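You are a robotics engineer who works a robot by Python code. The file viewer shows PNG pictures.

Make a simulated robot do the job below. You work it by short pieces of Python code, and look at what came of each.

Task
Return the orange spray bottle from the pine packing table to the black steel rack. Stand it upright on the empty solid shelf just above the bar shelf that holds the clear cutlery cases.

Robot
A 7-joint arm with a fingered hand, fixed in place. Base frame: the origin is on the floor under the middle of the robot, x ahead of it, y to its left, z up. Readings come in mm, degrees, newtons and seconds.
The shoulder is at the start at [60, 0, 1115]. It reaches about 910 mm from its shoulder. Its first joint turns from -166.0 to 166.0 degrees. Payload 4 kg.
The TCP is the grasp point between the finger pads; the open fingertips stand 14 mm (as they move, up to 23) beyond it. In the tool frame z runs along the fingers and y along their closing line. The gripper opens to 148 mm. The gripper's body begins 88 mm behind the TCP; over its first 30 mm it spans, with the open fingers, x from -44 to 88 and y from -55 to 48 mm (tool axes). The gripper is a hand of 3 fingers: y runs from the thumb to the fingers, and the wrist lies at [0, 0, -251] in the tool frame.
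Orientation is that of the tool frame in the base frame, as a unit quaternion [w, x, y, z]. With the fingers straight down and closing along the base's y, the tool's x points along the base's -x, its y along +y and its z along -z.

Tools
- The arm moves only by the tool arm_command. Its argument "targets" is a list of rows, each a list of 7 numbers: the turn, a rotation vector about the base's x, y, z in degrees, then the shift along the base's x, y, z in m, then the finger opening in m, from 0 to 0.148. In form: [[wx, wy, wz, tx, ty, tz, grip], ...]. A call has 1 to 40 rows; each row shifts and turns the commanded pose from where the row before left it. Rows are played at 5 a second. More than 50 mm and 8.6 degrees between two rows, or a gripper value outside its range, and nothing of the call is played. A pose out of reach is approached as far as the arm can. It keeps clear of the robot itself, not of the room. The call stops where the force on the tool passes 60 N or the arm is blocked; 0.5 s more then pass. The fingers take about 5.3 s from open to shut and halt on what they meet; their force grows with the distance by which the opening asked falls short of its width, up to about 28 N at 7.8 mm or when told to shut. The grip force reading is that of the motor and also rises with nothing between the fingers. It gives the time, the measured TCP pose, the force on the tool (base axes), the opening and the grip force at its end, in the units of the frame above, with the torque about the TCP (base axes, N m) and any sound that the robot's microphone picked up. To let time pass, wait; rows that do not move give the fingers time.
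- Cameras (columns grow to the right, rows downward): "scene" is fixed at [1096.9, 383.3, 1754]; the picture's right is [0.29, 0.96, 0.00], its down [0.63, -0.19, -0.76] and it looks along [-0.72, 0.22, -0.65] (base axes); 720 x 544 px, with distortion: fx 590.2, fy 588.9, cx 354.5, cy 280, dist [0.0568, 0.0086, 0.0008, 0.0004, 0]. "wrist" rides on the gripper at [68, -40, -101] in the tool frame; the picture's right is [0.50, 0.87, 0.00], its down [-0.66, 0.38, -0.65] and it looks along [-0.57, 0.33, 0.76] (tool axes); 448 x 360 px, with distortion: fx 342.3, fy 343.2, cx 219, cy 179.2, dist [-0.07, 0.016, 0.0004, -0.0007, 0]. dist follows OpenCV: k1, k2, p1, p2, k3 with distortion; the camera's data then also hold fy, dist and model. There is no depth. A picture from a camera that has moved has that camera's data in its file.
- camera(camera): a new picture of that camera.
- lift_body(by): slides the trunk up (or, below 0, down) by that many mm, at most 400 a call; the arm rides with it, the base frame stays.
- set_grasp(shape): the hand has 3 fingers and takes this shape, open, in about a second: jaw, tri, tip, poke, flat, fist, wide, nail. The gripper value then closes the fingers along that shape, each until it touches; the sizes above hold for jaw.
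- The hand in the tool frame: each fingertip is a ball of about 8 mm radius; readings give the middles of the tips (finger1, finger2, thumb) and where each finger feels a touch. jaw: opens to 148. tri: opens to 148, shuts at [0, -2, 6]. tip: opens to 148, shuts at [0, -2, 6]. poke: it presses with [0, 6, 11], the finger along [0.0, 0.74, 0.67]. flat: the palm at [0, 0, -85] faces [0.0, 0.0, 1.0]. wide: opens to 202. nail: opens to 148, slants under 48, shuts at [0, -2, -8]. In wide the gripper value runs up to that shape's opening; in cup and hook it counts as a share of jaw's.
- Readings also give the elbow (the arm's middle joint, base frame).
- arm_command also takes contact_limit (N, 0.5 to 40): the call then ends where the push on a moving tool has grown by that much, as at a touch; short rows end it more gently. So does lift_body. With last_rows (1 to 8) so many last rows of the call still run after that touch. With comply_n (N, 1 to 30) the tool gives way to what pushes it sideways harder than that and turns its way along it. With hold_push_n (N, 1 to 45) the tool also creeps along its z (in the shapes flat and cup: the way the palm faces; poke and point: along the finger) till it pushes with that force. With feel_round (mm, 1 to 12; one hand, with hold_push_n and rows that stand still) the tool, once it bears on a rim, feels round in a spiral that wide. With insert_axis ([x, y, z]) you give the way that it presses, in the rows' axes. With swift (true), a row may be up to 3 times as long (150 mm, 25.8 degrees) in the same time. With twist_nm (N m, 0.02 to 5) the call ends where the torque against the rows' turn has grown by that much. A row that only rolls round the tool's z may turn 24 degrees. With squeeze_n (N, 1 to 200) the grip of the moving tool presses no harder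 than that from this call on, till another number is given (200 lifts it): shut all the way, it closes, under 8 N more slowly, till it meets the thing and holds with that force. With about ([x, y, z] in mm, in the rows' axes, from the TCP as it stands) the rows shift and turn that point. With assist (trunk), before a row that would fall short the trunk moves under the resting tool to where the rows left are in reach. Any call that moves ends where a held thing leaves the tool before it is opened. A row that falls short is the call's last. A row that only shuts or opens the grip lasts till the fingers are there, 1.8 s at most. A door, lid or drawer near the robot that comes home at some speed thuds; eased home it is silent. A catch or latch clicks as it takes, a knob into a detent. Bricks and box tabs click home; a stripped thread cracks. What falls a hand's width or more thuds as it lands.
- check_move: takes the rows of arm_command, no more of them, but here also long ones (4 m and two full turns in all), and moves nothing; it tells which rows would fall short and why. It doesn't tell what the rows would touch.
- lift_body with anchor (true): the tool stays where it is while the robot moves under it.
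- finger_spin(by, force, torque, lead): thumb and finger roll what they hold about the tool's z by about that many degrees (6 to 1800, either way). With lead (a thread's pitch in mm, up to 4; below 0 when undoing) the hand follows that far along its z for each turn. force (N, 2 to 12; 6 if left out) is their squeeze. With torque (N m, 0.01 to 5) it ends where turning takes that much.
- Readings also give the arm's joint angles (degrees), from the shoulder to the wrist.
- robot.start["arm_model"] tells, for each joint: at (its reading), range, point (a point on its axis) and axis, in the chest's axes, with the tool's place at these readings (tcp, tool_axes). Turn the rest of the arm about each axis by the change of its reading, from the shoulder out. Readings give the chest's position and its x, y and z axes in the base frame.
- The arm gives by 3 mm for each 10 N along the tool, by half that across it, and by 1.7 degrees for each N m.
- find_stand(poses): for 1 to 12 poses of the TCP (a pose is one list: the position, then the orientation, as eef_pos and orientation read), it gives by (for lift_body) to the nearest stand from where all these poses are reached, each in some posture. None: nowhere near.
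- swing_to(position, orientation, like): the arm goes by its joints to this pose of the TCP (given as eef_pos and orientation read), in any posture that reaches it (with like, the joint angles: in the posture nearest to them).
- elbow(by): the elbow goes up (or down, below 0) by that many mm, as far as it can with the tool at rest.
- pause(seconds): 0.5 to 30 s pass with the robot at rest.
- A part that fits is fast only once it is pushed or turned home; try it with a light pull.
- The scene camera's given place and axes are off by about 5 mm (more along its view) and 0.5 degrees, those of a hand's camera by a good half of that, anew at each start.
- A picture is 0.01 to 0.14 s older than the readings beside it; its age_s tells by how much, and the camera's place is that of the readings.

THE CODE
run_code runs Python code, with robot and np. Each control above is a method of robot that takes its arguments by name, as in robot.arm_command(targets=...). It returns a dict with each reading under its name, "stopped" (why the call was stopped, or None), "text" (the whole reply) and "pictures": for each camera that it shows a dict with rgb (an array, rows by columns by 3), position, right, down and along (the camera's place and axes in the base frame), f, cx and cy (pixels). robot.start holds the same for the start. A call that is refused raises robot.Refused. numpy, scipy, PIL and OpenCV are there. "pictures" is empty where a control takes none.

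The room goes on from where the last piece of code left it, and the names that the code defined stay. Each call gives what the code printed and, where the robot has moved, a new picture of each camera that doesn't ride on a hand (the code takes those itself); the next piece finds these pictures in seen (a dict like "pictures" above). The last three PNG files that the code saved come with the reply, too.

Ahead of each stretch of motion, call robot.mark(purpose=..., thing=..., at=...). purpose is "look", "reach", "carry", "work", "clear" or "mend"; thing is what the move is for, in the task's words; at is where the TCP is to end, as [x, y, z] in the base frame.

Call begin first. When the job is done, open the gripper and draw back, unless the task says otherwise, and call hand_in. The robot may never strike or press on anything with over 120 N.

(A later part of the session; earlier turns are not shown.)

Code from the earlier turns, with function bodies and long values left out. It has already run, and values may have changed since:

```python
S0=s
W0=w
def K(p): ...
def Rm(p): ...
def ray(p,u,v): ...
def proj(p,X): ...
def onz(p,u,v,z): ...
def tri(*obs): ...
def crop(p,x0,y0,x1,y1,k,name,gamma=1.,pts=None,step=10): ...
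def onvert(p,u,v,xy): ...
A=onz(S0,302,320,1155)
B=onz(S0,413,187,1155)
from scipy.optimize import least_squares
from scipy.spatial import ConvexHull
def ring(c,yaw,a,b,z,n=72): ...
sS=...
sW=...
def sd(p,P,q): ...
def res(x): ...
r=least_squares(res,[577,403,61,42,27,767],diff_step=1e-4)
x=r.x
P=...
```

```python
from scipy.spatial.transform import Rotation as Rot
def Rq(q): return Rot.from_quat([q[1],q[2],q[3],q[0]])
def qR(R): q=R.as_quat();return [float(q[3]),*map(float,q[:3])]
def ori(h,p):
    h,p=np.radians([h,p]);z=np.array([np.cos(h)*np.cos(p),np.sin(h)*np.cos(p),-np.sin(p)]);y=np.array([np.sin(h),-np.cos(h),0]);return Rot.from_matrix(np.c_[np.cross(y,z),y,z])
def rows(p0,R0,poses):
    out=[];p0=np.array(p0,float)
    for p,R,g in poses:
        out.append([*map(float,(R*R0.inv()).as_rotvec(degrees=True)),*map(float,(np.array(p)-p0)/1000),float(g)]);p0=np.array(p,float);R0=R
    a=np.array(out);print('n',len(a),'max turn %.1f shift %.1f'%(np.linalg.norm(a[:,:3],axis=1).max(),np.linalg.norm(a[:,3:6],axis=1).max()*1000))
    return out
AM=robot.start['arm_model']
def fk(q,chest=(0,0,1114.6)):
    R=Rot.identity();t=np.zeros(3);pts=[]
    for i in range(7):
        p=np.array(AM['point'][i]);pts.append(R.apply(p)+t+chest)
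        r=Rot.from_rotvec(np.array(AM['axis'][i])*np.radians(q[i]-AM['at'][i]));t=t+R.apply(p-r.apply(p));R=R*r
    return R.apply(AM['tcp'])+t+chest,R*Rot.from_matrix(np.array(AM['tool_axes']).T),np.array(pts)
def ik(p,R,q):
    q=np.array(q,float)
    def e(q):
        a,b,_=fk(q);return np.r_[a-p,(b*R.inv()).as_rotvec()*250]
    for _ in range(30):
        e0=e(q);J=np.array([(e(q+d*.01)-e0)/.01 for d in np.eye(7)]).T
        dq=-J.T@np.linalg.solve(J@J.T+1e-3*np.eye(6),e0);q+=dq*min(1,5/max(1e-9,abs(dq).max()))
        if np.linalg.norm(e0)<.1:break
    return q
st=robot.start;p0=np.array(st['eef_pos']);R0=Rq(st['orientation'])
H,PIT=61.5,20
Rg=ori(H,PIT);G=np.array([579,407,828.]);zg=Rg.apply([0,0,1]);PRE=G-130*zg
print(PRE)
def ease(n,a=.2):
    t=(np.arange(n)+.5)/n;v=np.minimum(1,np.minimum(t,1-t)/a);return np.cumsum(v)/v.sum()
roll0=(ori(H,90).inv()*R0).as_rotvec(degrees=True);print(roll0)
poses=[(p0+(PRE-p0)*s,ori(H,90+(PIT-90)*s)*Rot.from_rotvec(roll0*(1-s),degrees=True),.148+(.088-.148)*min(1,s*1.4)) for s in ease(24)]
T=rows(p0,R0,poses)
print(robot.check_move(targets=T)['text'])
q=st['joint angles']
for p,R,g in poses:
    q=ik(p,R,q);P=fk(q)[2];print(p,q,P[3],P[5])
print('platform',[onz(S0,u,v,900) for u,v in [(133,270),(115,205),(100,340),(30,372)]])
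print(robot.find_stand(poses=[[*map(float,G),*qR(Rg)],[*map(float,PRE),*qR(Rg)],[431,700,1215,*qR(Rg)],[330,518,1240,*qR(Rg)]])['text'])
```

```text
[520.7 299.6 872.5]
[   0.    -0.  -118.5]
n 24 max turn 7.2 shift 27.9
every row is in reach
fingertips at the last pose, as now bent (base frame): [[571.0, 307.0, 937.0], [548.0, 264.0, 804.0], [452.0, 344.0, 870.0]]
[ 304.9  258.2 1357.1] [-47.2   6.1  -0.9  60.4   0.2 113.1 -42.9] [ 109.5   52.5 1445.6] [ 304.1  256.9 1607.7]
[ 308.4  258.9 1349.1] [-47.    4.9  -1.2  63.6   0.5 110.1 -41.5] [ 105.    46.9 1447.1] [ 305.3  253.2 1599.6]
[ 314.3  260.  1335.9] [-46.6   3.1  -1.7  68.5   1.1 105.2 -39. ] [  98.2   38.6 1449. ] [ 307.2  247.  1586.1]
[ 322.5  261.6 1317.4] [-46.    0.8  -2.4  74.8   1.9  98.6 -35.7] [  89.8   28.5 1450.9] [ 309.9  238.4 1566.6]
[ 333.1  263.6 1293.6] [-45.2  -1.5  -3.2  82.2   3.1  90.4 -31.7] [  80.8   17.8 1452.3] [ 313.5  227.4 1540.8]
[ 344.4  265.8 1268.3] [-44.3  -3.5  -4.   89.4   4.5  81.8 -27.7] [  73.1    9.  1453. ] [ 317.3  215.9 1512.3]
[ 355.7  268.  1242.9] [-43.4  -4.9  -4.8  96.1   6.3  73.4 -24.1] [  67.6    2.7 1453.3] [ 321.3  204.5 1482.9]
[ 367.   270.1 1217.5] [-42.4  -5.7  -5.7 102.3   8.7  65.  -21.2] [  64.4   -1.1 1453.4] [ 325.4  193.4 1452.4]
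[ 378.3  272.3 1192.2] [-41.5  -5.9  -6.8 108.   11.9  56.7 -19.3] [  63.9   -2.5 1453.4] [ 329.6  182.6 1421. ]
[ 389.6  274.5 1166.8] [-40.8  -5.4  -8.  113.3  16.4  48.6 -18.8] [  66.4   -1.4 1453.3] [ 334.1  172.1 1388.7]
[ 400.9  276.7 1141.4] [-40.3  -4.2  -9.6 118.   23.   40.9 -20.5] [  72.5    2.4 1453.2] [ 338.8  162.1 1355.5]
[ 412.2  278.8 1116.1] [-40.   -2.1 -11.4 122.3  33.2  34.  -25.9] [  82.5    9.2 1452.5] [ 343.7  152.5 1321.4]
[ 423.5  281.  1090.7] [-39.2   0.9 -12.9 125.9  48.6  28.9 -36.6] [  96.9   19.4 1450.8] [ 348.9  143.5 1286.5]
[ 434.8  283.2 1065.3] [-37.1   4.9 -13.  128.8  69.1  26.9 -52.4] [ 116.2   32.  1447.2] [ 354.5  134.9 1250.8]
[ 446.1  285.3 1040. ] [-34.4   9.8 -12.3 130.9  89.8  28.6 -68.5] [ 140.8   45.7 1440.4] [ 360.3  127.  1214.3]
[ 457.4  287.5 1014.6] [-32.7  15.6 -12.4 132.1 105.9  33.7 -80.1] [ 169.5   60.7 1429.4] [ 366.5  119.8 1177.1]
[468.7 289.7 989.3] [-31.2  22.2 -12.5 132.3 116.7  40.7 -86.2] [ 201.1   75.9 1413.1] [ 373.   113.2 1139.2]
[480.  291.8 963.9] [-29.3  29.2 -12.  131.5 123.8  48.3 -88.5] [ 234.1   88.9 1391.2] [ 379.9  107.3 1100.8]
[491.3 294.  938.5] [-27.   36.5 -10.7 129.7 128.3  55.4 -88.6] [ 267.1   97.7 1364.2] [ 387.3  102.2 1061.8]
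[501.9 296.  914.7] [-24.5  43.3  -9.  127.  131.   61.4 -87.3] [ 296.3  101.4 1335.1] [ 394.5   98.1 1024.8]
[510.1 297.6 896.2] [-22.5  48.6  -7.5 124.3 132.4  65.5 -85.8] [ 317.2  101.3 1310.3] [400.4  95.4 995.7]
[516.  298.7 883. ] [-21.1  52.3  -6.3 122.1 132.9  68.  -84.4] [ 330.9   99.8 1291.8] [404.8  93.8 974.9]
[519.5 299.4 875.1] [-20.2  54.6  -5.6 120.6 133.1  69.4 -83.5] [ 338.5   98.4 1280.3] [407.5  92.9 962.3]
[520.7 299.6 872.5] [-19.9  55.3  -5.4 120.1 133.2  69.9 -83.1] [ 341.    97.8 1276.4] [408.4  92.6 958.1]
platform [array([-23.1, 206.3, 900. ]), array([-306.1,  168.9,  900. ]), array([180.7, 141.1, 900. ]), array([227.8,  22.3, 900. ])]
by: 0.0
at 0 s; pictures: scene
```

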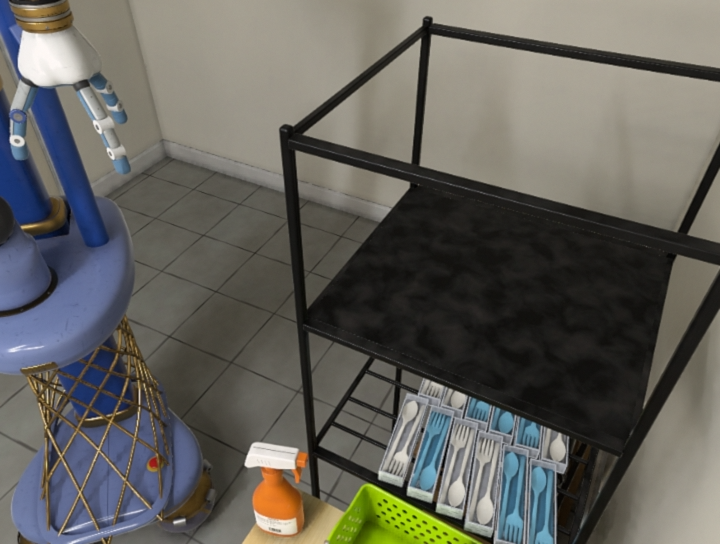

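```python
from scipy.interpolate import BSpline
U=np.array([1,1,0])/2**.5;V=np.array([-1,1,0])/2**.5
def uv(u,v,z): return u*U+v*V+[0,0,z]
def spline(ctrl,n,k=2,a=.2):
    c=np.array(ctrl,float);m=len(c);t=np.r_[np.zeros(k),np.linspace(0,1,m-k+1),np.ones(k)];P=BSpline(t,c,k)(np.linspace(0,1,2000))
    L=np.r_[0,np.cumsum(np.linalg.norm(np.diff(P[:,:3],axis=0),axis=1))];s=ease(n,a)*L[-1]
    return np.array([np.interp(s,L,P[:,j]) for j in range(c.shape[1])]).T
qg=ik(G,Rg,q);print(qg,G@U,G@V)
ctrl=[[*G,H],[*(G+[0,0,70]),H],[*uv(625,-115,1000),H+2],[*uv(575,-50,1180),H+8],[*uv(585,95,1243),75],[*uv(690,155,1241),77],[*uv(795,210,1241),77]]
q1=qg
for c in spline(ctrl,30):
    q1=ik(c[:3],ori(c[3],PIT),q1);P=fk(q1)[2];print(c,'uv %.0f %.0f'%(c[:3]@U,c[:3]@V),q1,'post %.0f'%np.linalg.norm(c[:2]-A[:2]),'wrist u %.0f'%(P[5]@U))
```

```text
[-26.8  67.1  -0.8  96.1 139.7  57.  -77.9] 697.2072862499358 -121.62236636408615
[579.  407.  830.6  61.5] uv 697 -122 [-26.8  66.7  -0.8  96.3 139.6  56.9 -77.8] post 114 wrist u 471
[578.8 406.9 838.6  61.5] uv 697 -122 [-26.8  65.4  -0.8  97.2 139.4  56.6 -77.5] post 114 wrist u 471
[578.2 406.3 851.8  61.5] uv 696 -122 [-26.8  63.3  -0.8  98.6 139.   56.1 -76.9] post 114 wrist u 470
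[576.3 404.7 870.1  61.6] uv 694 -121 [-26.7  60.3  -0.8 100.8 138.4  55.5 -76.2] post 114 wrist u 468
[572.  401.2 893.2  61.7] uv 688 -121 [-26.5  56.4  -0.9 103.7 137.5  54.9 -75.3] post 113 wrist u 463
[564.  394.6 920.4  62. ] uv 678 -120 [-26.2  51.6  -1.  107.6 136.2  54.5 -74.2] post 114 wrist u 453
[551.8 384.4 947.8  62.5] uv 662 -118 [-25.6  46.3  -1.2 112.2 134.5  54.3 -73.2] post 116 wrist u 437
[537.7 374.7 974.4  63.1] uv 645 -115 [-25.   41.   -1.3 116.5 132.5  54.  -71.9] post 119 wrist u 421
[ 523.7  368.8 1002.3   63.8] uv 631 -110 [-24.7  35.6  -1.2 120.  130.3  53.  -69.9] post 121 wrist u 408
[ 510.   365.8 1030.7   64.6] uv 619 -102 [-24.5  30.2  -1.  122.6 127.7  51.4 -67. ] post 122 wrist u 397
[ 496.6  364.9 1059.4   65.5] uv 609 -93 [-24.4  24.9  -0.5 124.5 124.7  49.4 -63.4] post 122 wrist u 389
[ 483.4  365.8 1088.3   66.4] uv 600 -83 [-24.5  19.8   0.  125.6 121.2  47.3 -58.9] post 122 wrist u 381
[ 469.7  368.8 1116.7   67.4] uv 593 -71 [-24.7  14.9   0.8 126.2 117.5  45.  -53.7] post 121 wrist u 375
[ 454.5  375.1 1143.8   68.5] uv 587 -56 [-25.3  10.4   1.7 126.2 113.8  42.8 -48.2] post 120 wrist u 371
[ 437.7  385.3 1168.7   69.6] uv 582 -37 [-26.4   6.6   2.9 125.8 110.5  40.4 -42.7] post 118 wrist u 368
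[ 419.6  399.9 1190.1   70.7] uv 579 -14 [-28.    3.6   4.4 124.9 108.   37.7 -37.8] post 117 wrist u 367
[ 400.6  418.9 1207.    71.9] uv 579 13 [-30.    1.7   6.2 123.7 106.5  34.8 -33.8] post 119 wrist u 369
[ 382.2  441.3 1219.6   73. ] uv 582 42 [-32.2   0.9   8.4 122.1 106.   31.6 -31. ] post 124 wrist u 374
[ 367.5  467.2 1230.4   74.1] uv 590 71 [-34.4   1.6  10.5 119.3 105.3  28.2 -28.3] post 132 wrist u 384
[ 359.3  496.7 1238.3   75. ] uv 605 97 [-36.5   3.9  12.5 115.1 104.2  24.9 -25.9] post 139 wrist u 401
[ 359.9  528.1 1241.9   75.8] uv 628 119 [-38.2   7.9  14.  109.6 102.3  22.  -23.7] post 144 wrist u 426
[ 367.9  558.8 1241.7   76.3] uv 655 135 [-39.7  12.9  15.  103.4  99.2  19.6 -20.9] post 149 wrist u 454
[ 376.7  589.3 1241.4   76.6] uv 683 150 [-41.3  17.9  15.6  96.6  93.9  17.4 -16. ] post 159 wrist u 482
[ 385.7  619.7 1241.2   76.8] uv 711 165 [-43.8  22.9  15.1  89.3  85.8  15.7  -8. ] post 174 wrist u 511
[ 394.1  647.5 1241.1   76.9] uv 737 179 [-47.7  27.6  12.2  81.9  77.   15.6   1.6] post 191 wrist u 537
[ 401.1  670.2 1241.    77. ] uv 758 190 [-51.7  31.5   8.   75.1  70.5  16.8   9.8] post 207 wrist u 558
[ 406.6  687.9 1241.    77. ] uv 774 199 [-54.9  34.8   4.2  69.4  66.3  18.3  15.9] post 221 wrist u 574
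[ 410.5  700.5 1241.    77. ] uv 786 205 [-57.   37.4   1.3  64.9  63.6  19.6  20.3] post 231 wrist u 586
[ 412.9  708.1 1241.    77. ] uv 793 209 [-58.2  39.1  -0.4  62.   62.2  20.5  22.9] post 237 wrist u 593
[ 413.7  710.6 1241.    77. ] uv 795 210 [-58.5  39.7  -1.   61.   61.7  20.9  23.8] post 239 wrist u 595
at 0 s; pictures: none, as the robot has not moved
```

```python
robot.mark(purpose='reach',thing='orange spray bottle',at=[float(a) for a in G])
r=robot.arm_command(targets=T);print(r['text'])
W1=robot.camera(camera='wrist')['pictures']['wrist']
P=np.vstack([ring(x[:2],np.radians(x[2]),x[3],x[4],z,36) for z in (x[5],x[5]+70)]+[ring(x[:2],0,15,15,z,20) for z in (920,950)])
crop(W1,0,0,448,360,3,'a.png',pts=P,step=20)
```

```text
t: 5.2
eef_pos: [521.5, 299.3, 874.0]
orientation: [-0.294, 0.703, 0.42, 0.493]
contact_force: [0.3, -0.1, 0.1]
torque: [0.02, -0.03, 0.01]
width: 87.7
gripper_force: 0.0
shape: jaw
fingertips: [[45.0, 26.2, 6.6], [-44.7, 26.5, 6.1], [-0.3, -52.8, 5.7]]
joint angles: [-19.8, 55.1, -5.3, 120.1, 132.9, 69.7, -83.1]
elbow: [337.6, 95.9, 1280.2]
joints allow a turn about the tool's z of: [340.0, -140.0]
trunk travel left (down, up): [-550.0, 40.0]
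chest position: [0.4, -0.3, 1114.8]
chest axes: [[1.0, 0.0, -0.0003], [0.0, 1.0, -0.0001], [0.0003, 0.0001, 1.0]]
at 5 s; pictures: scene, a.png
```

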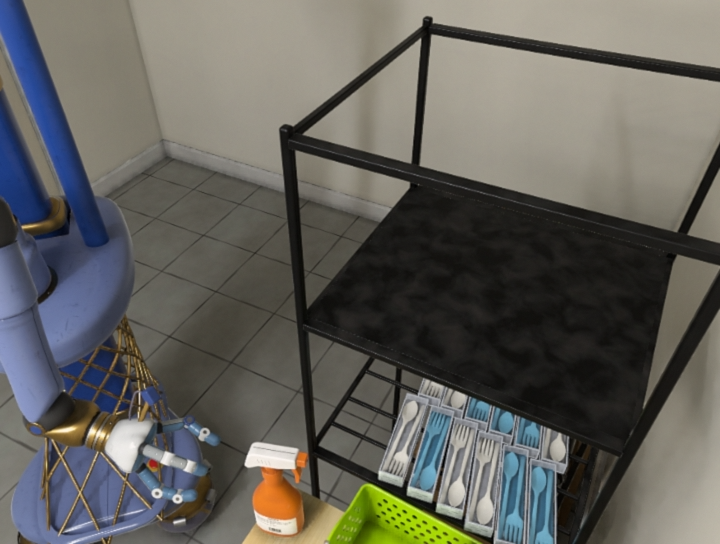

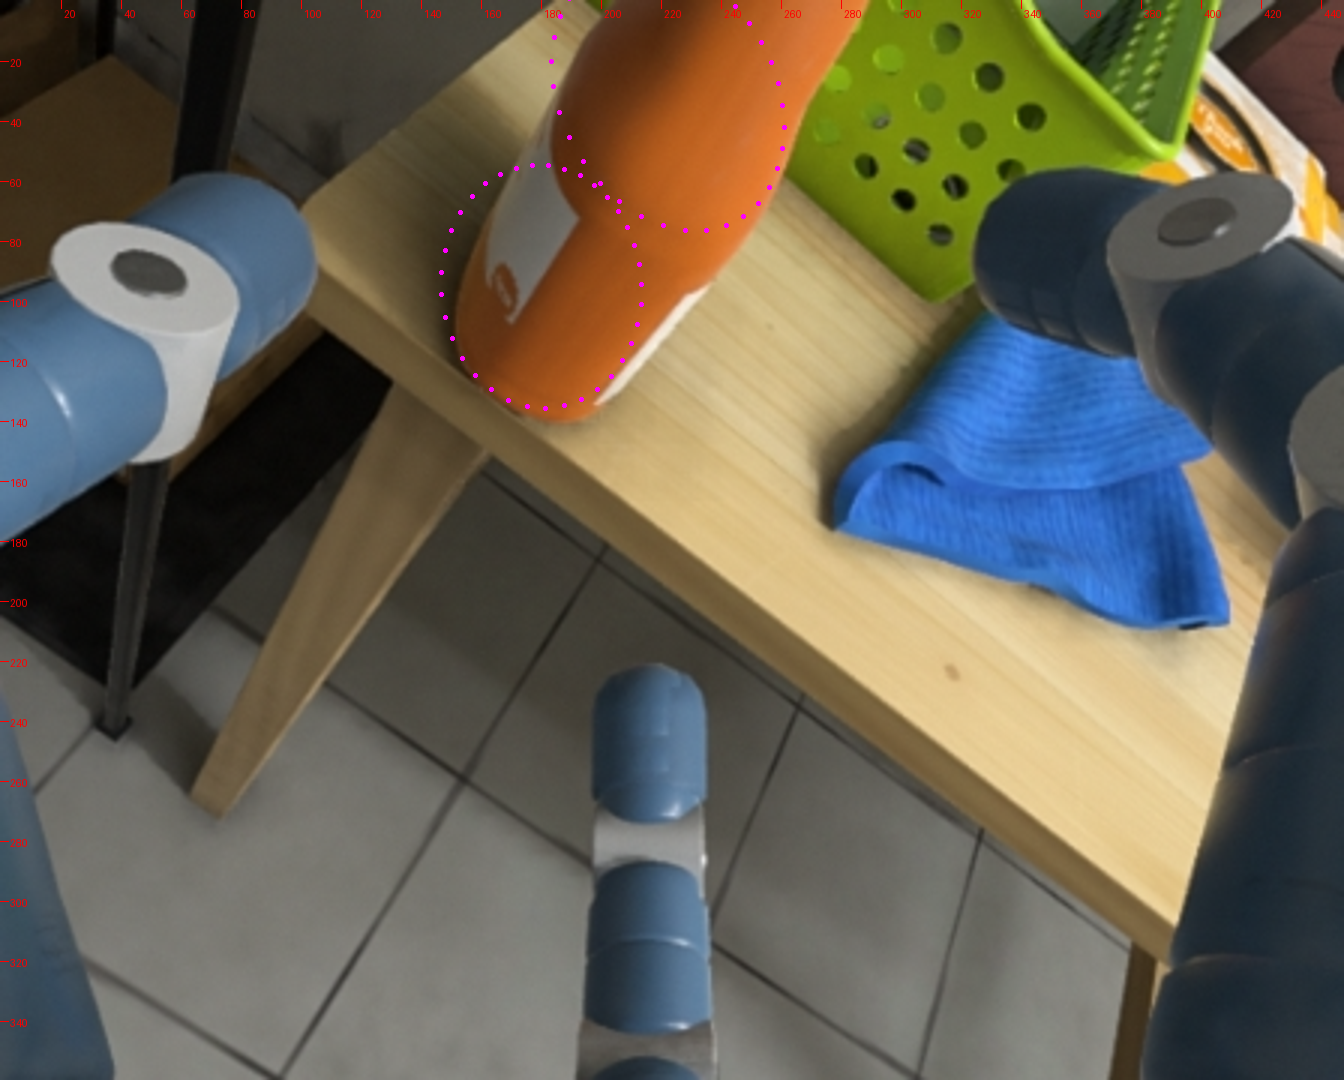

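```python
S1=seen['scene'];r1=r
for z in (755,760,765,770,775):
    f=lambda p,L,ax:[round(float(onz(p,u,v,z)@ax),1) for u,v in L]
    print(z,'front u: W1',f(W1,[(106,91),(250,203.5),(389,309)],U),'W0',f(W0,[(180,103),(230,90)],U),'S',f(S0,[(255.5,523),(241,543)],U),'| side v: W1',f(W1,[(106,65),(181,0)],V),'W0',f(W0,[(241,95),(254.5,146)],V),'S',f(S0,[(294,486),(329,504)],V))
print('knot',tri((W0,148.5,120.7),(W1,317,223.7)))
print('cloth corner',tri((W0,174,121.5),(W1,278,175.5)))
print('label corner',tri((W0,210.3,109.5),(W1,192.5,72)))
print('foot',tri((W0,244,9),(W1,37.5,240)),onz(W1,37.5,240,5),onz(W0,244,9,5))
sW1=np.array([(548,120),(510,180),(480,240),(456,310),(465,365),(500,403),(555,422),(600,406),(650,352),(710,285),(755,228)])/3-.5
def res(x):
    P=np.vstack([ring(x[:2],np.radians(x[2]),x[3],x[4],z) for z in (x[5],x[5]+75)])
    return np.r_[sd(S0,P+[x[6],x[7],x[8]],sS),sd(W0,P+[x[9],x[10],0],sW),sd(W1,P,sW1),(x[2]-61)/2,(x[5]-767)/5,x[6:9]/6,x[9:]/4]
o=least_squares(res,[579,407,61,42,27,770,.1,.1,.1,.1,.1],x_scale=1,jac='3-point');x=o.x;print(x,o.fun)
prof=[(0,1,1),(75,1,1),(100,.85,.9),(120,.6,.72)]
P=np.vstack([ring(x[:2],np.radians(x[2]),x[3]*a,x[4]*b,x[5]+z,36) for z,a,b in prof])
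crop(W1,120,0,320,160,6,'a.png',pts=P,step=20);crop(S0,230,430,330,544,10,'b.png',pts=P+x[6:9])
def tips(r): return Rq(r['orientation']).apply(r['fingertips'])+r['eef_pos']
crop(S1,90,380,250,520,8,'c.png',pts=tips(r))
```

```text
755 front u: W1 [666.1, 665.2, 667.2] W0 [666.4, 664.6] S [656.2, 654.7] | side v: W1 [-60.8, -57.3] W0 [-56.5, -54.2] S [-48.7, -48.7]
760 front u: W1 [662.4, 661.5, 663.4] W0 [663.9, 662.2] S [658.1, 656.7] | side v: W1 [-62.6, -59.2] W0 [-56.2, -53.9] S [-51.0, -51.0]
765 front u: W1 [658.6, 657.8, 659.7] W0 [661.5, 659.7] S [660.1, 658.7] | side v: W1 [-64.5, -61.1] W0 [-55.9, -53.6] S [-53.3, -53.3]
770 front u: W1 [654.8, 654.0, 655.9] W0 [659.0, 657.3] S [662.0, 660.6] | side v: W1 [-66.3, -63.0] W0 [-55.6, -53.3] S [-55.6, -55.5]
775 front u: W1 [651.1, 650.3, 652.1] W0 [656.6, 654.9] S [664.0, 662.6] | side v: W1 [-68.1, -64.9] W0 [-55.3, -53.0] S [-57.9, -57.8]
knot (array([684.9, 287. , 762.4]), [0.1, 0.1])
cloth corner (array([660.6, 338.5, 758.8]), [2.8, 2.8])
label corner (array([554.9, 382. , 827.5]), [1.2, 1.2])
foot (array([516.6, 507.2, -64.8]), [4.9, 4.9]) [514.5 494.5   5. ] [501.6 489.7   5. ]
[585.4 406.8  59.9  42.5  26.  765.6  -7.    0.2   4.1  -2.7   3.5] [-0.4  0.3  0.2  0.3  0.3 -0.4 -0.1  0.2 -0.7 -0.   0.5  0.2  0.8  0.8
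  0.4 -0.8  0.1  0.1  0.2  0.8  0.9  0.4 -1.5  0.  -0.8  1.1  1.5 -0.9
 -0.8  0.   0.2  0.6 -0.6 -0.5 -0.3 -1.2  0.   0.7 -0.7  0.9]
at 5 s; pictures: a.png, b.png, c.png
```

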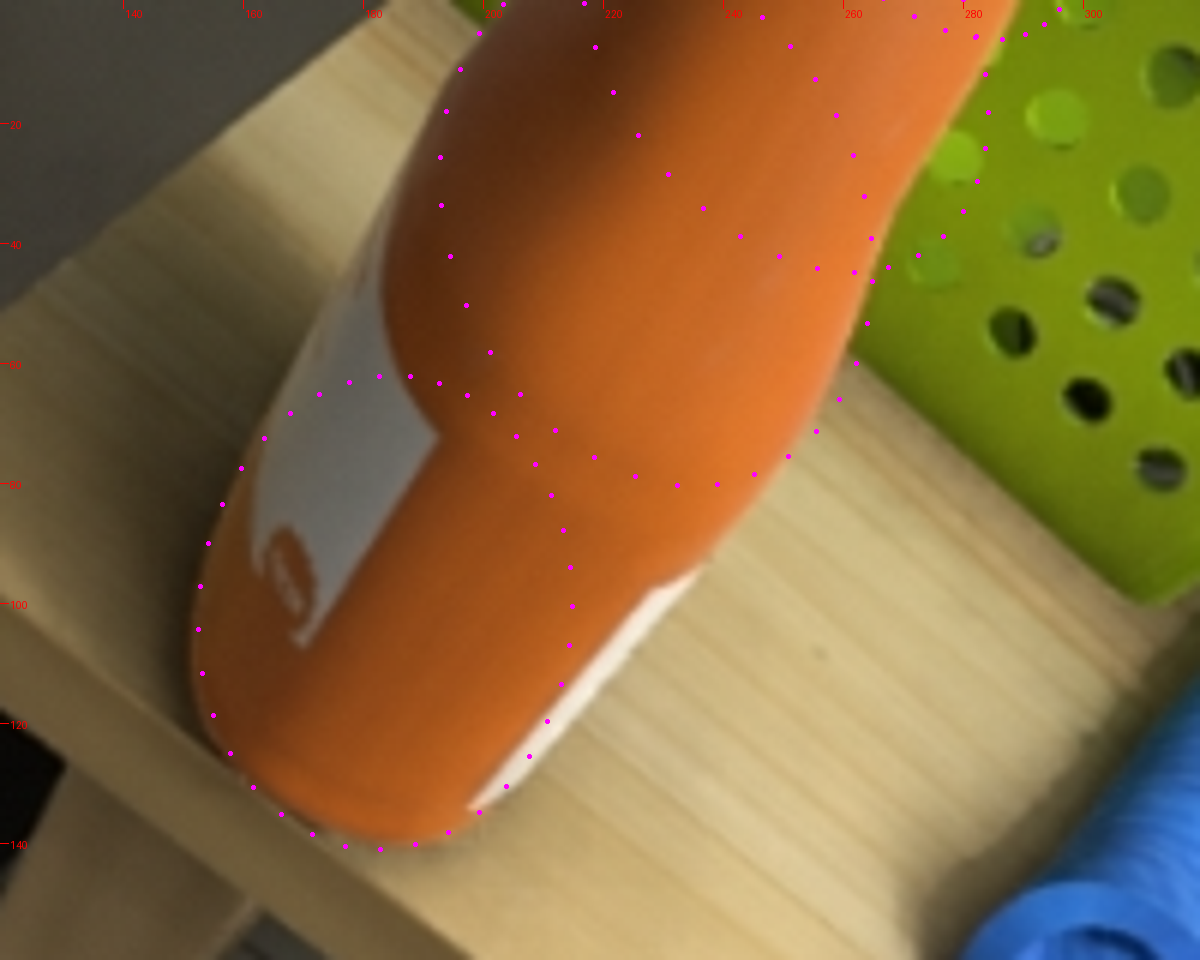

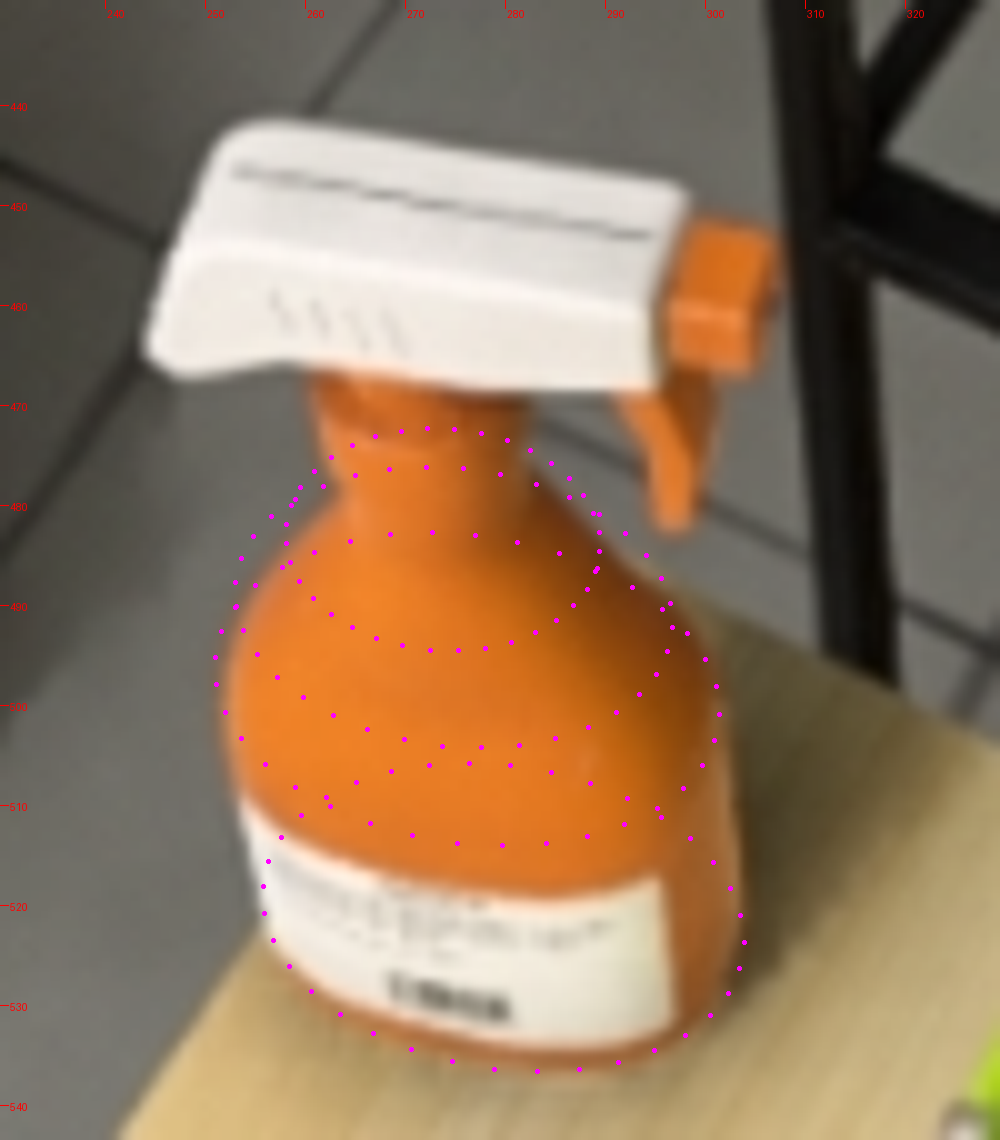

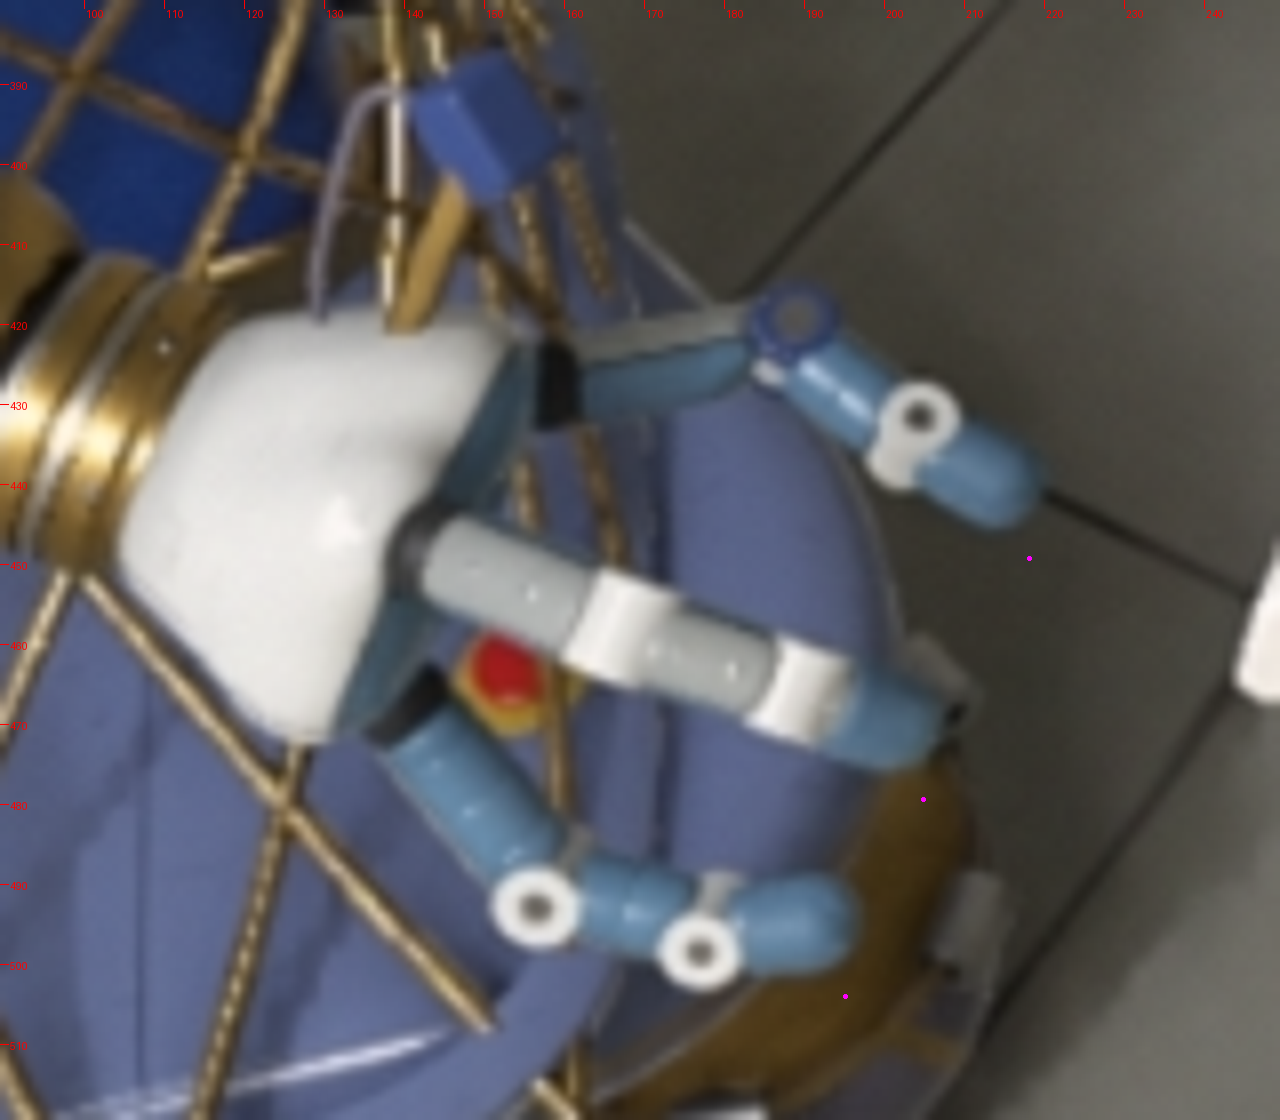

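```python
crop(S0,0,70,150,190,8,'a.png',pts=tips(st))
crop(W1,0,0,448,360,3,'b.png',pts=tips(r1),gamma=.7,step=20)
crop(W0,0,0,448,360,3,'c.png',pts=tips(st),gamma=.8,step=20)
print(proj(S0,tips(st)),proj(S1,tips(r1)),proj(W1,tips(r1)),proj(W0,tips(st)))
```

```text
[[126.4 127.6]
 [128.1 176. ]
 [ 27.2 162.4]] [[205.  479.4]
 [195.2 504.1]
 [218.2 449.3]] [[346.2  93.6]
 [216.5 241.2]
 [ 78.5  94.2]] [[442.9  45.2]
 [219.7 272.8]
 [ -4.5  44.6]]
at 5 s; pictures: a.png, b.png, c.png
```

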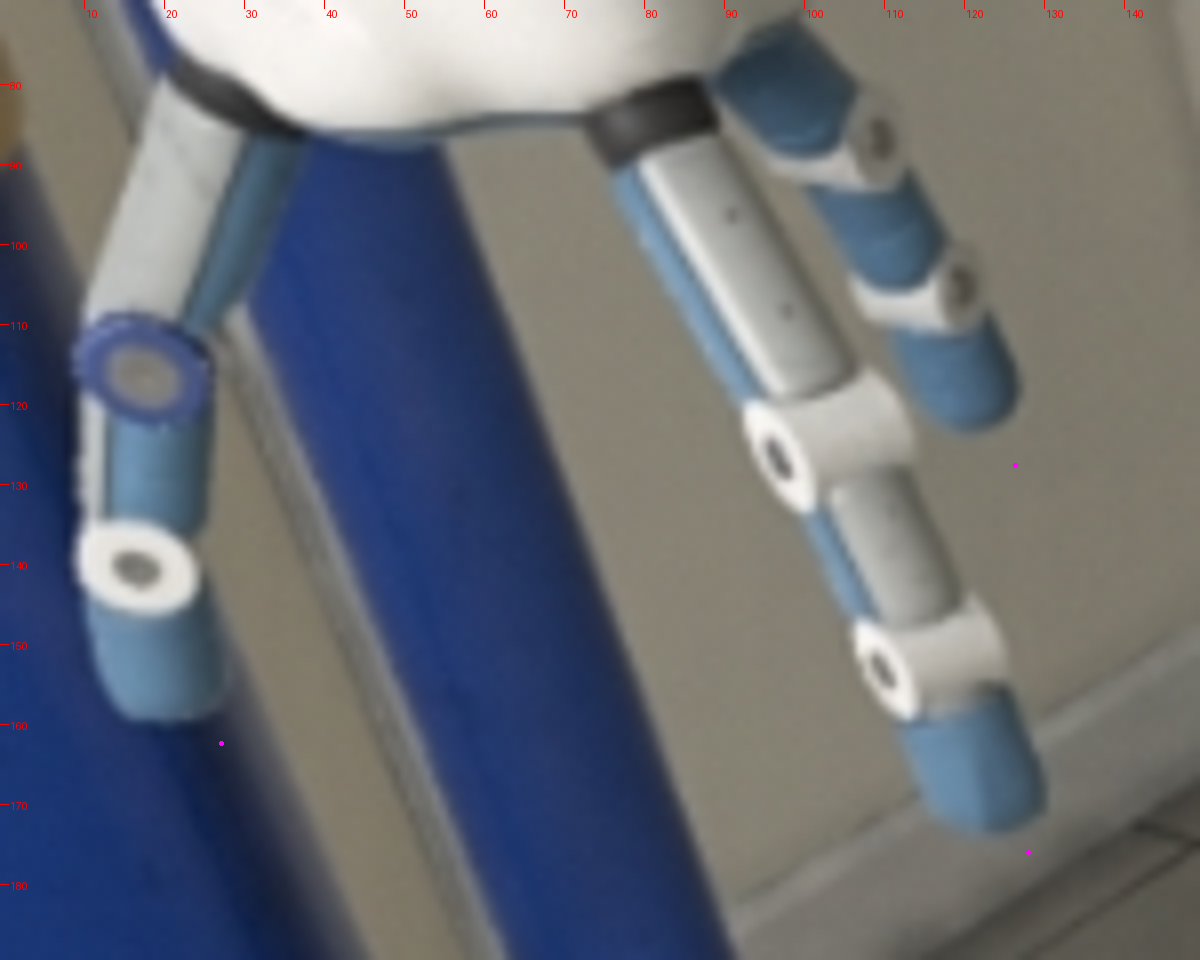

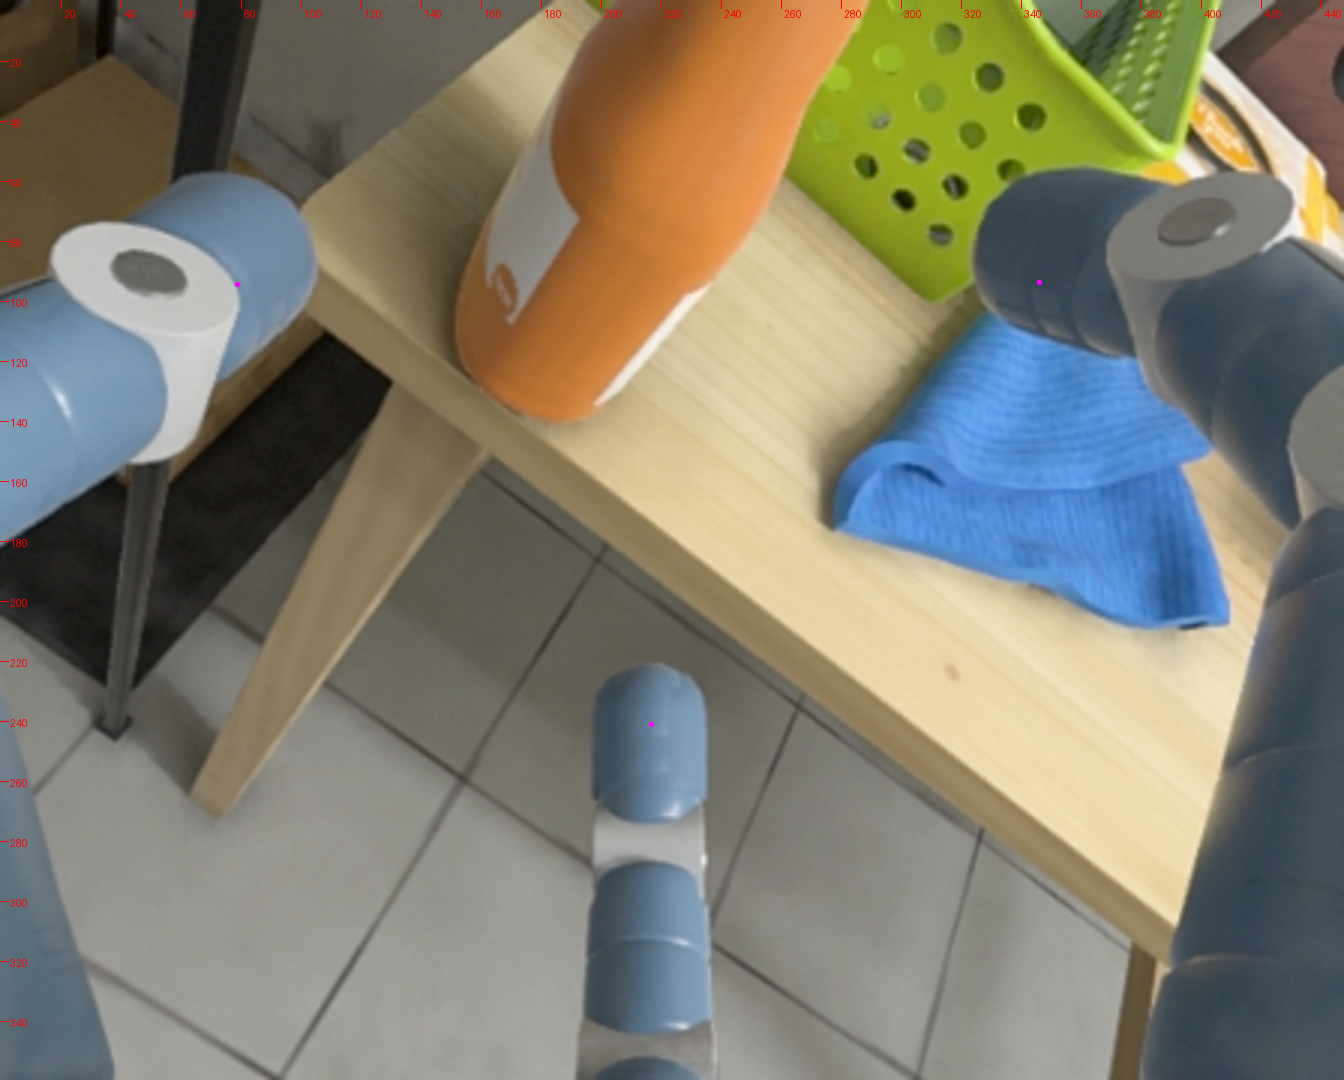

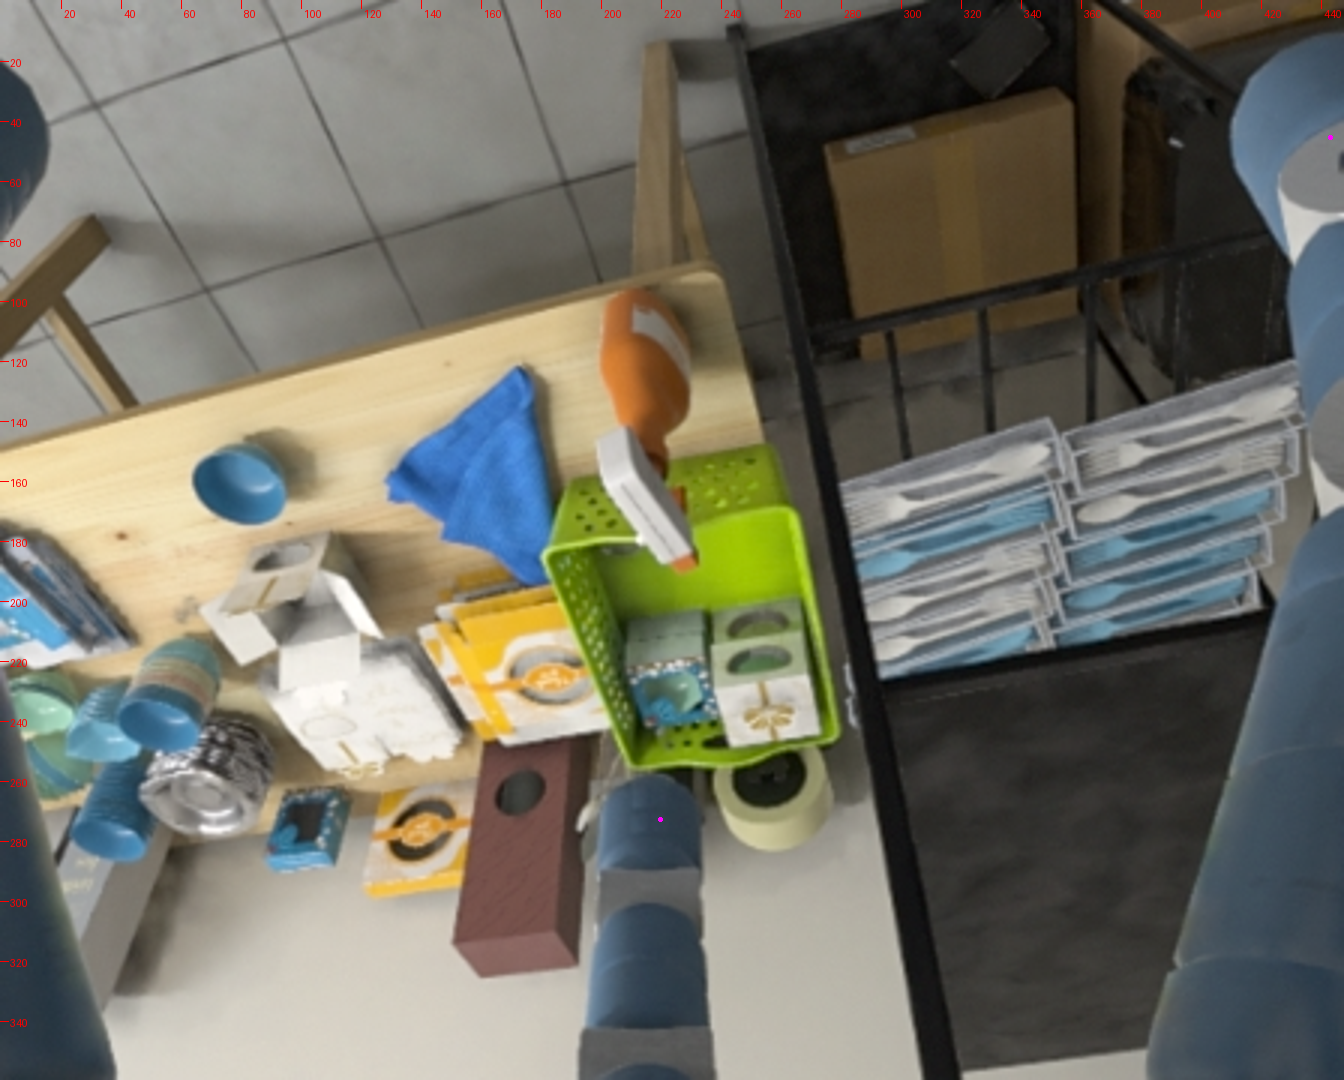

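```python
def adj(p,d):
    q=dict(p);R=Rm(p);R2=Rot.from_rotvec(d[:3],degrees=True).as_matrix()@R
    q['right'],q['down'],q['along']=R2;q['position']=p['position']+R.T@d[3:6];return q
print([onz(W0,u/3-.5,v/3-.5,0) for u,v in [(98,104),(283,38),(381,238),(565,183)]],onz(W1,466/3-.5,779/3-.5,0))
cams={'S':S0,'0':W0,'1':W1}
PT={'hr':({'S':(252.75,446.5),'0':(206.75,161)},.7),'hf':({'S':(294.5,453),'0':(224.25,184.5)},.7),
'trig':({'S':(297,482.5),'0':(225.5,162)},1.5),'bask':({'S':(365.75,484.5),'0':(263.5,169.7)},1.5),
'shelf':({'S':(303.3,323),'0':(292,230)},3),'barc':({'S':(314.5,449.5),'0':(268.3,113.3)},2.5),
'bar1':({'S':(331.5,422.3),'0':(296,110.5)},1),'bar2':({'S':(348.5,397.5),'0':(327,102.5)},1),'bar3':({'S':(365,370.5),'0':(362.5,94)},1),
'spoon':({'S':(410,409),'0':(339.5,151.5)},1.5),'knot':({'0':(148.8,120.7),'1':(317,223.7)},.7),'label':({'0':(210.3,109.5),'1':(192.5,72)},.8),
'foot':({'0':(245,10),'1':(37.5,240)},1.5),'tile':({'0':(283/3-.5,38/3-.5),'1':(466/3-.5,779/3-.5)},.7),'box':({'0':(274.3,47.5),'1':(37,18.5)},1)}
names=list(PT);X0=np.array([tri(*[(cams[c],*o) for c,o in PT[n][0].items()])[0] for n in names])
tS0=np.array([(120,117),(122.5,166),(20,152.3)]);tS1=np.array([(201.5,470),(191.5,494.5),(214.5,440.5)])
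def resb(z):
    C={'S':adj(S0,z[:6]),'0':adj(W0,z[6:12]+np.r_[z[12:15],0,0,0]),'1':adj(W1,z[6:12]+np.r_[z[15:18],0,0,0])};X=z[18:].reshape(-1,3);e=[z[:3]/.5,z[3:6]/[5,5,8],z[6:9]/.3,z[9:12]/2,z[12:18]/.15]
    for n,Xi in zip(names,X):
        for c,o in PT[n][0].items(): e.append((proj(C[c],Xi)[0]-o)/PT[n][1])
    e+=[(proj(C['S'],tips(st))-tS0).ravel()/1.5,(proj(C['S'],tips(r1))-tS1).ravel()/1.2,[X[names.index('tile')][2]/1,(X[names.index('foot')][2]-5)/5]]
    return np.concatenate(e)
ob=least_squares(resb,np.r_[np.zeros(18),X0.ravel()],jac='3-point',loss='soft_l1');z=ob.x
np.set_printoptions(precision=2);print(z[:18],ob.cost,abs(ob.fun).max());np.set_printoptions(precision=1)
for n,Xi in zip(names,z[18:].reshape(-1,3)):print(n,Xi)
dS=z[:6];dW=z[6:12];Sa=adj(S0,dS);W0a=adj(W0,dW+np.r_[z[12:15],0,0,0]);W1a=adj(W1,dW+np.r_[z[15:18],0,0,0])
for zz in (750,755,760,765):
    f=lambda p,L,ax:[round(float(onz(p,u,v,zz)@ax),1) for u,v in L]
    print(zz,'front u: W1',f(W1a,[(106,91),(250,203.5),(389,309)],U),'W0',f(W0a,[(180,103),(230,90)],U),'S',f(Sa,[(255.5,523),(241,543)],U),'| side v: W1',f(W1a,[(106,65),(181,0)],V),'W0',f(W0a,[(241,95),(254.5,146)],V),'S',f(Sa,[(294,486),(329,504)],V))
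def res(x):
    P=np.vstack([ring(x[:2],np.radians(x[2]),x[3],x[4],z) for z in (x[5],x[5]+70)])
    return np.r_[sd(Sa,P,sS),sd(W0a,P,sW),sd(W1a,P,sW1),(x[2]-61)/2]
o=least_squares(res,[579,407,61,42,27,770],jac='3-point');x=o.x;print(x,o.fun)
for zz in (1140,1145,1150,1155):
    g=lambda p,u,v:(round(float(onz(p,u,v,zz)@U)),round(float(onz(p,u,v,zz)@V)))
    print(zz,'posts',[g(Sa,u,v) for u,v in [(302,320),(413,187)]],'far W',g(W0a,321,356),g(W0a,380,350),'far S',g(Sa,672,262),g(Sa,642,407),'front S',g(Sa,307,309),g(Sa,409,189),'dash W',g(W0a,298,233))
```

```text
[array([1024.9, -234.2,    0. ]), array([812.3, -29.6,   0. ]), array([1019.5,  189.2,    0. ]), array([805.1, 392.9,   0. ])] [817.8 389.6   0. ]
[ 0.68 -0.35  0.04  0.95  2.46  0.6   0.66  0.21  0.07 -0.11 -1.2   0.34
 -0.02  0.04 -0.01  0.11  0.    0.03] 239.65593630455388 129.33575210759733
hr [579.7 389.2 977.6]
hf [610.7 445.3 980.3]
trig [614.5 445.7 906. ]
bask [622.8 555.1 856.7]
shelf [ 510.3  493.1 1143.4]
barc [512.1 495.4 819.4]
bar1 [472.7 537.9 829.5]
bar2 [425.7 584.4 826.1]
bar3 [372.7 634.6 827.1]
spoon [498.9 680.8 846.5]
knot [716.4 289.  730.5]
label [559.6 385.4 820.4]
foot [510.3 486.6   5.1]
tile [809.  370.5   0. ]
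box [483.7 506.1 725.9]
750 front u: W1 [666.5, 665.5, 667.4] W0 [676.3, 674.4] S [670.3, 668.6] | side v: W1 [-60.7, -58.2] W0 [-62.5, -60.5] S [-58.2, -58.1]
755 front u: W1 [662.8, 661.9, 663.8] W0 [673.8, 671.9] S [672.1, 670.4] | side v: W1 [-62.5, -60.1] W0 [-62.2, -60.2] S [-60.4, -60.4]
760 front u: W1 [659.2, 658.3, 660.1] W0 [671.3, 669.4] S [674.0, 672.3] | side v: W1 [-64.2, -61.9] W0 [-61.8, -59.9] S [-62.6, -62.6]
765 front u: W1 [655.5, 654.6, 656.4] W0 [668.8, 666.9] S [675.9, 674.2] | side v: W1 [-66.0, -63.7] W0 [-61.5, -59.5] S [-64.9, -64.8]
[589.6 410.5  60.5  42.5  26.7 755.1] [-0.5  0.1 -0.1  0.  -0.2 -0.9 -0.5  0.1 -0.6  0.   0.6  0.3  1.3  0.7
  0.2 -3.  -3.2 -2.9 -2.2 -0.1  0.4  0.6 -1.   0.4 -0.4  1.7  2.3  0.1
 -0.   0.4  0.4  0.6 -0.4 -0.3]
1140 posts [(702, -8), (702, 393)] far W (1201, 3) (1208, 141) far S (1155, 383) (1155, 64) front S (697, 15) (698, 384) dash W (725, -3)
1145 posts [(705, -12), (705, 386)] far W (1187, 3) (1194, 138) far S (1154, 376) (1154, 59) front S (700, 11) (701, 376) dash W (718, -3)
1150 posts [(708, -16), (708, 379)] far W (1173, 3) (1181, 136) far S (1153, 368) (1153, 54) front S (703, 7) (704, 369) dash W (712, -3)
1155 posts [(711, -20), (711, 371)] far W (1160, 2) (1167, 134) far S (1152, 361) (1152, 50) front S (706, 3) (707, 362) dash W (706, -3)
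at 5 s; pictures: none, as the robot has not moved
```

```python
PT['tile']=({'0':(565/3-.5,183/3-.5),'1':(466/3-.5,779/3-.5)},.7);PT.pop('box')
names=list(PT);X0=np.array([tri(*[(cams[c],*o) for c,o in PT[n][0].items()])[0] for n in names])
FR={'1':[(106,91),(250,203.5),(389,309)],'0':[(180,103),(230,90)],'S':[(255.5,523),(241,543)]};SI={'1':[(106,65),(181,0)],'0':[(241,95),(254.5,146)],'S':[(294,486),(329,504)]}
def resb2(z):
    e=[resb(z[:-9])];x=z[-9:-3];tz,tu,tv=z[-3:]
    C={'S':adj(S0,z[:6]),'0':adj(W0,z[6:12]+np.r_[z[12:15],0,0,0]),'1':adj(W1,z[6:12]+np.r_[z[15:18],0,0,0])}
    P=np.vstack([ring(x[:2],np.radians(x[2]),x[3],x[4],h) for h in (x[5],x[5]+70)])
    e+=[sd(C['S'],P,sS),sd(C['0'],P,sW),sd(C['1'],P,sW1),[(x[2]-61)/2,(x[5]-tz-4)/3,(z[18:-9].reshape(-1,3)[names.index('knot')][2]-tz)]]
    for c in C:
        e+=[[(onz(C[c],u,v,tz)@U-tu)/2 for u,v in FR[c]],[(onz(C[c],u,v,tz)@V-tv)/2 for u,v in SI[c]]]
    return np.concatenate(e)
ob=least_squares(resb2,np.r_[np.zeros(18),X0.ravel(),585,407,61,42,27,765,760,662,-58],jac='3-point',loss='soft_l1');z=ob.x
np.set_printoptions(precision=2);print(z[:18],ob.cost,abs(ob.fun).max());np.set_printoptions(precision=1);print(z[-9:]);x=z[-9:-3];TZ=z[-3]
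for n,Xi in zip(names,z[18:-9].reshape(-1,3)):print(n,Xi)
dS=z[:6];dW=z[6:12];Sa=adj(S0,dS);W0a=adj(W0,dW+np.r_[z[12:15],0,0,0]);W1a=adj(W1,dW+np.r_[z[15:18],0,0,0])
for zz in (1140,1145,1150,1155,1160):
    g=lambda p,u,v:(round(float(onz(p,u,v,zz)@U)),round(float(onz(p,u,v,zz)@V)))
    print(zz,'posts',[g(Sa,u,v) for u,v in [(302,320),(413,187)]],'far W',g(W0a,321,356),g(W0a,380,350),'far S',g(Sa,672,262),g(Sa,642,407),'front S',g(Sa,307,309),g(Sa,409,189),'dash W',g(W0a,298,233))
A=onz(Sa,302,320,1150);B=onz(Sa,413,187,1150)
print('rail A',onvert(Sa,286,138,A[:2]),onvert(Sa,286,145,A[:2]),'rail B',onvert(Sa,426,27,B[:2]),onvert(Sa,426,33,B[:2]))
prof=[(0,1,1),(70,1,1),(85,.92,.95),(100,.76,.85),(115,.56,.72)]
P=np.vstack([ring(x[:2],np.radians(x[2]),x[3]*a,x[4]*b,x[5]+z,36) for z,a,b in prof])
crop(W1a,120,0,320,160,6,'a.png',pts=P,step=20);crop(Sa,230,430,330,544,10,'b.png',pts=P)
```

```text
[ 0.68 -0.37  0.    0.52  2.82  0.86  0.12  0.27 -0.01  1.23  0.34  0.06
 -0.01  0.04  0.03  0.03  0.01 -0.03] 10.871127234891901 1.5904532189155987
[589.7 410.6  60.8  42.3  26.9 756.6 750.8 668.7 -58.9]
hr [577.3 388.8 973.9]
hf [608.3 445.1 976.3]
trig [611.8 445.5 901.1]
bask [620.  555.4 851. ]
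shelf [ 508.5  493.1 1141.1]
barc [508.9 495.4 814. ]
bar1 [469.4 538.1 824.3]
bar2 [422.3 584.9 820.9]
bar3 [369.1 635.4 822. ]
spoon [495.8 681.7 841.1]
knot [696.2 287.5 750.9]
label [556.3 380.9 827.4]
foot [510.  492.1   4.9]
tile [812.6 387.7  -0. ]
1140 posts [(702, -8), (702, 393)] far W (1182, 4) (1190, 139) far S (1155, 382) (1155, 63) front S (697, 15) (699, 383) dash W (720, -2)
1145 posts [(705, -12), (705, 385)] far W (1168, 3) (1176, 136) far S (1154, 375) (1154, 58) front S (700, 11) (701, 376) dash W (714, -2)
1150 posts [(708, -16), (708, 378)] far W (1155, 3) (1163, 134) far S (1153, 367) (1153, 53) front S (703, 6) (704, 368) dash W (708, -2)
1155 posts [(711, -20), (711, 371)] far W (1142, 3) (1149, 132) far S (1152, 360) (1152, 49) front S (706, 2) (707, 361) dash W (702, -2)
1160 posts [(714, -24), (714, 363)] far W (1128, 3) (1136, 129) far S (1151, 353) (1151, 44) front S (709, -2) (710, 354) dash W (695, -2)
rail A [ 511.8  487.5 1435.7] [ 511.7  486.9 1427.3] rail B [ 233.1  767.1 1436.2] [ 233.4  767.8 1427.4]
at 5 s; pictures: a.png, b.png
```

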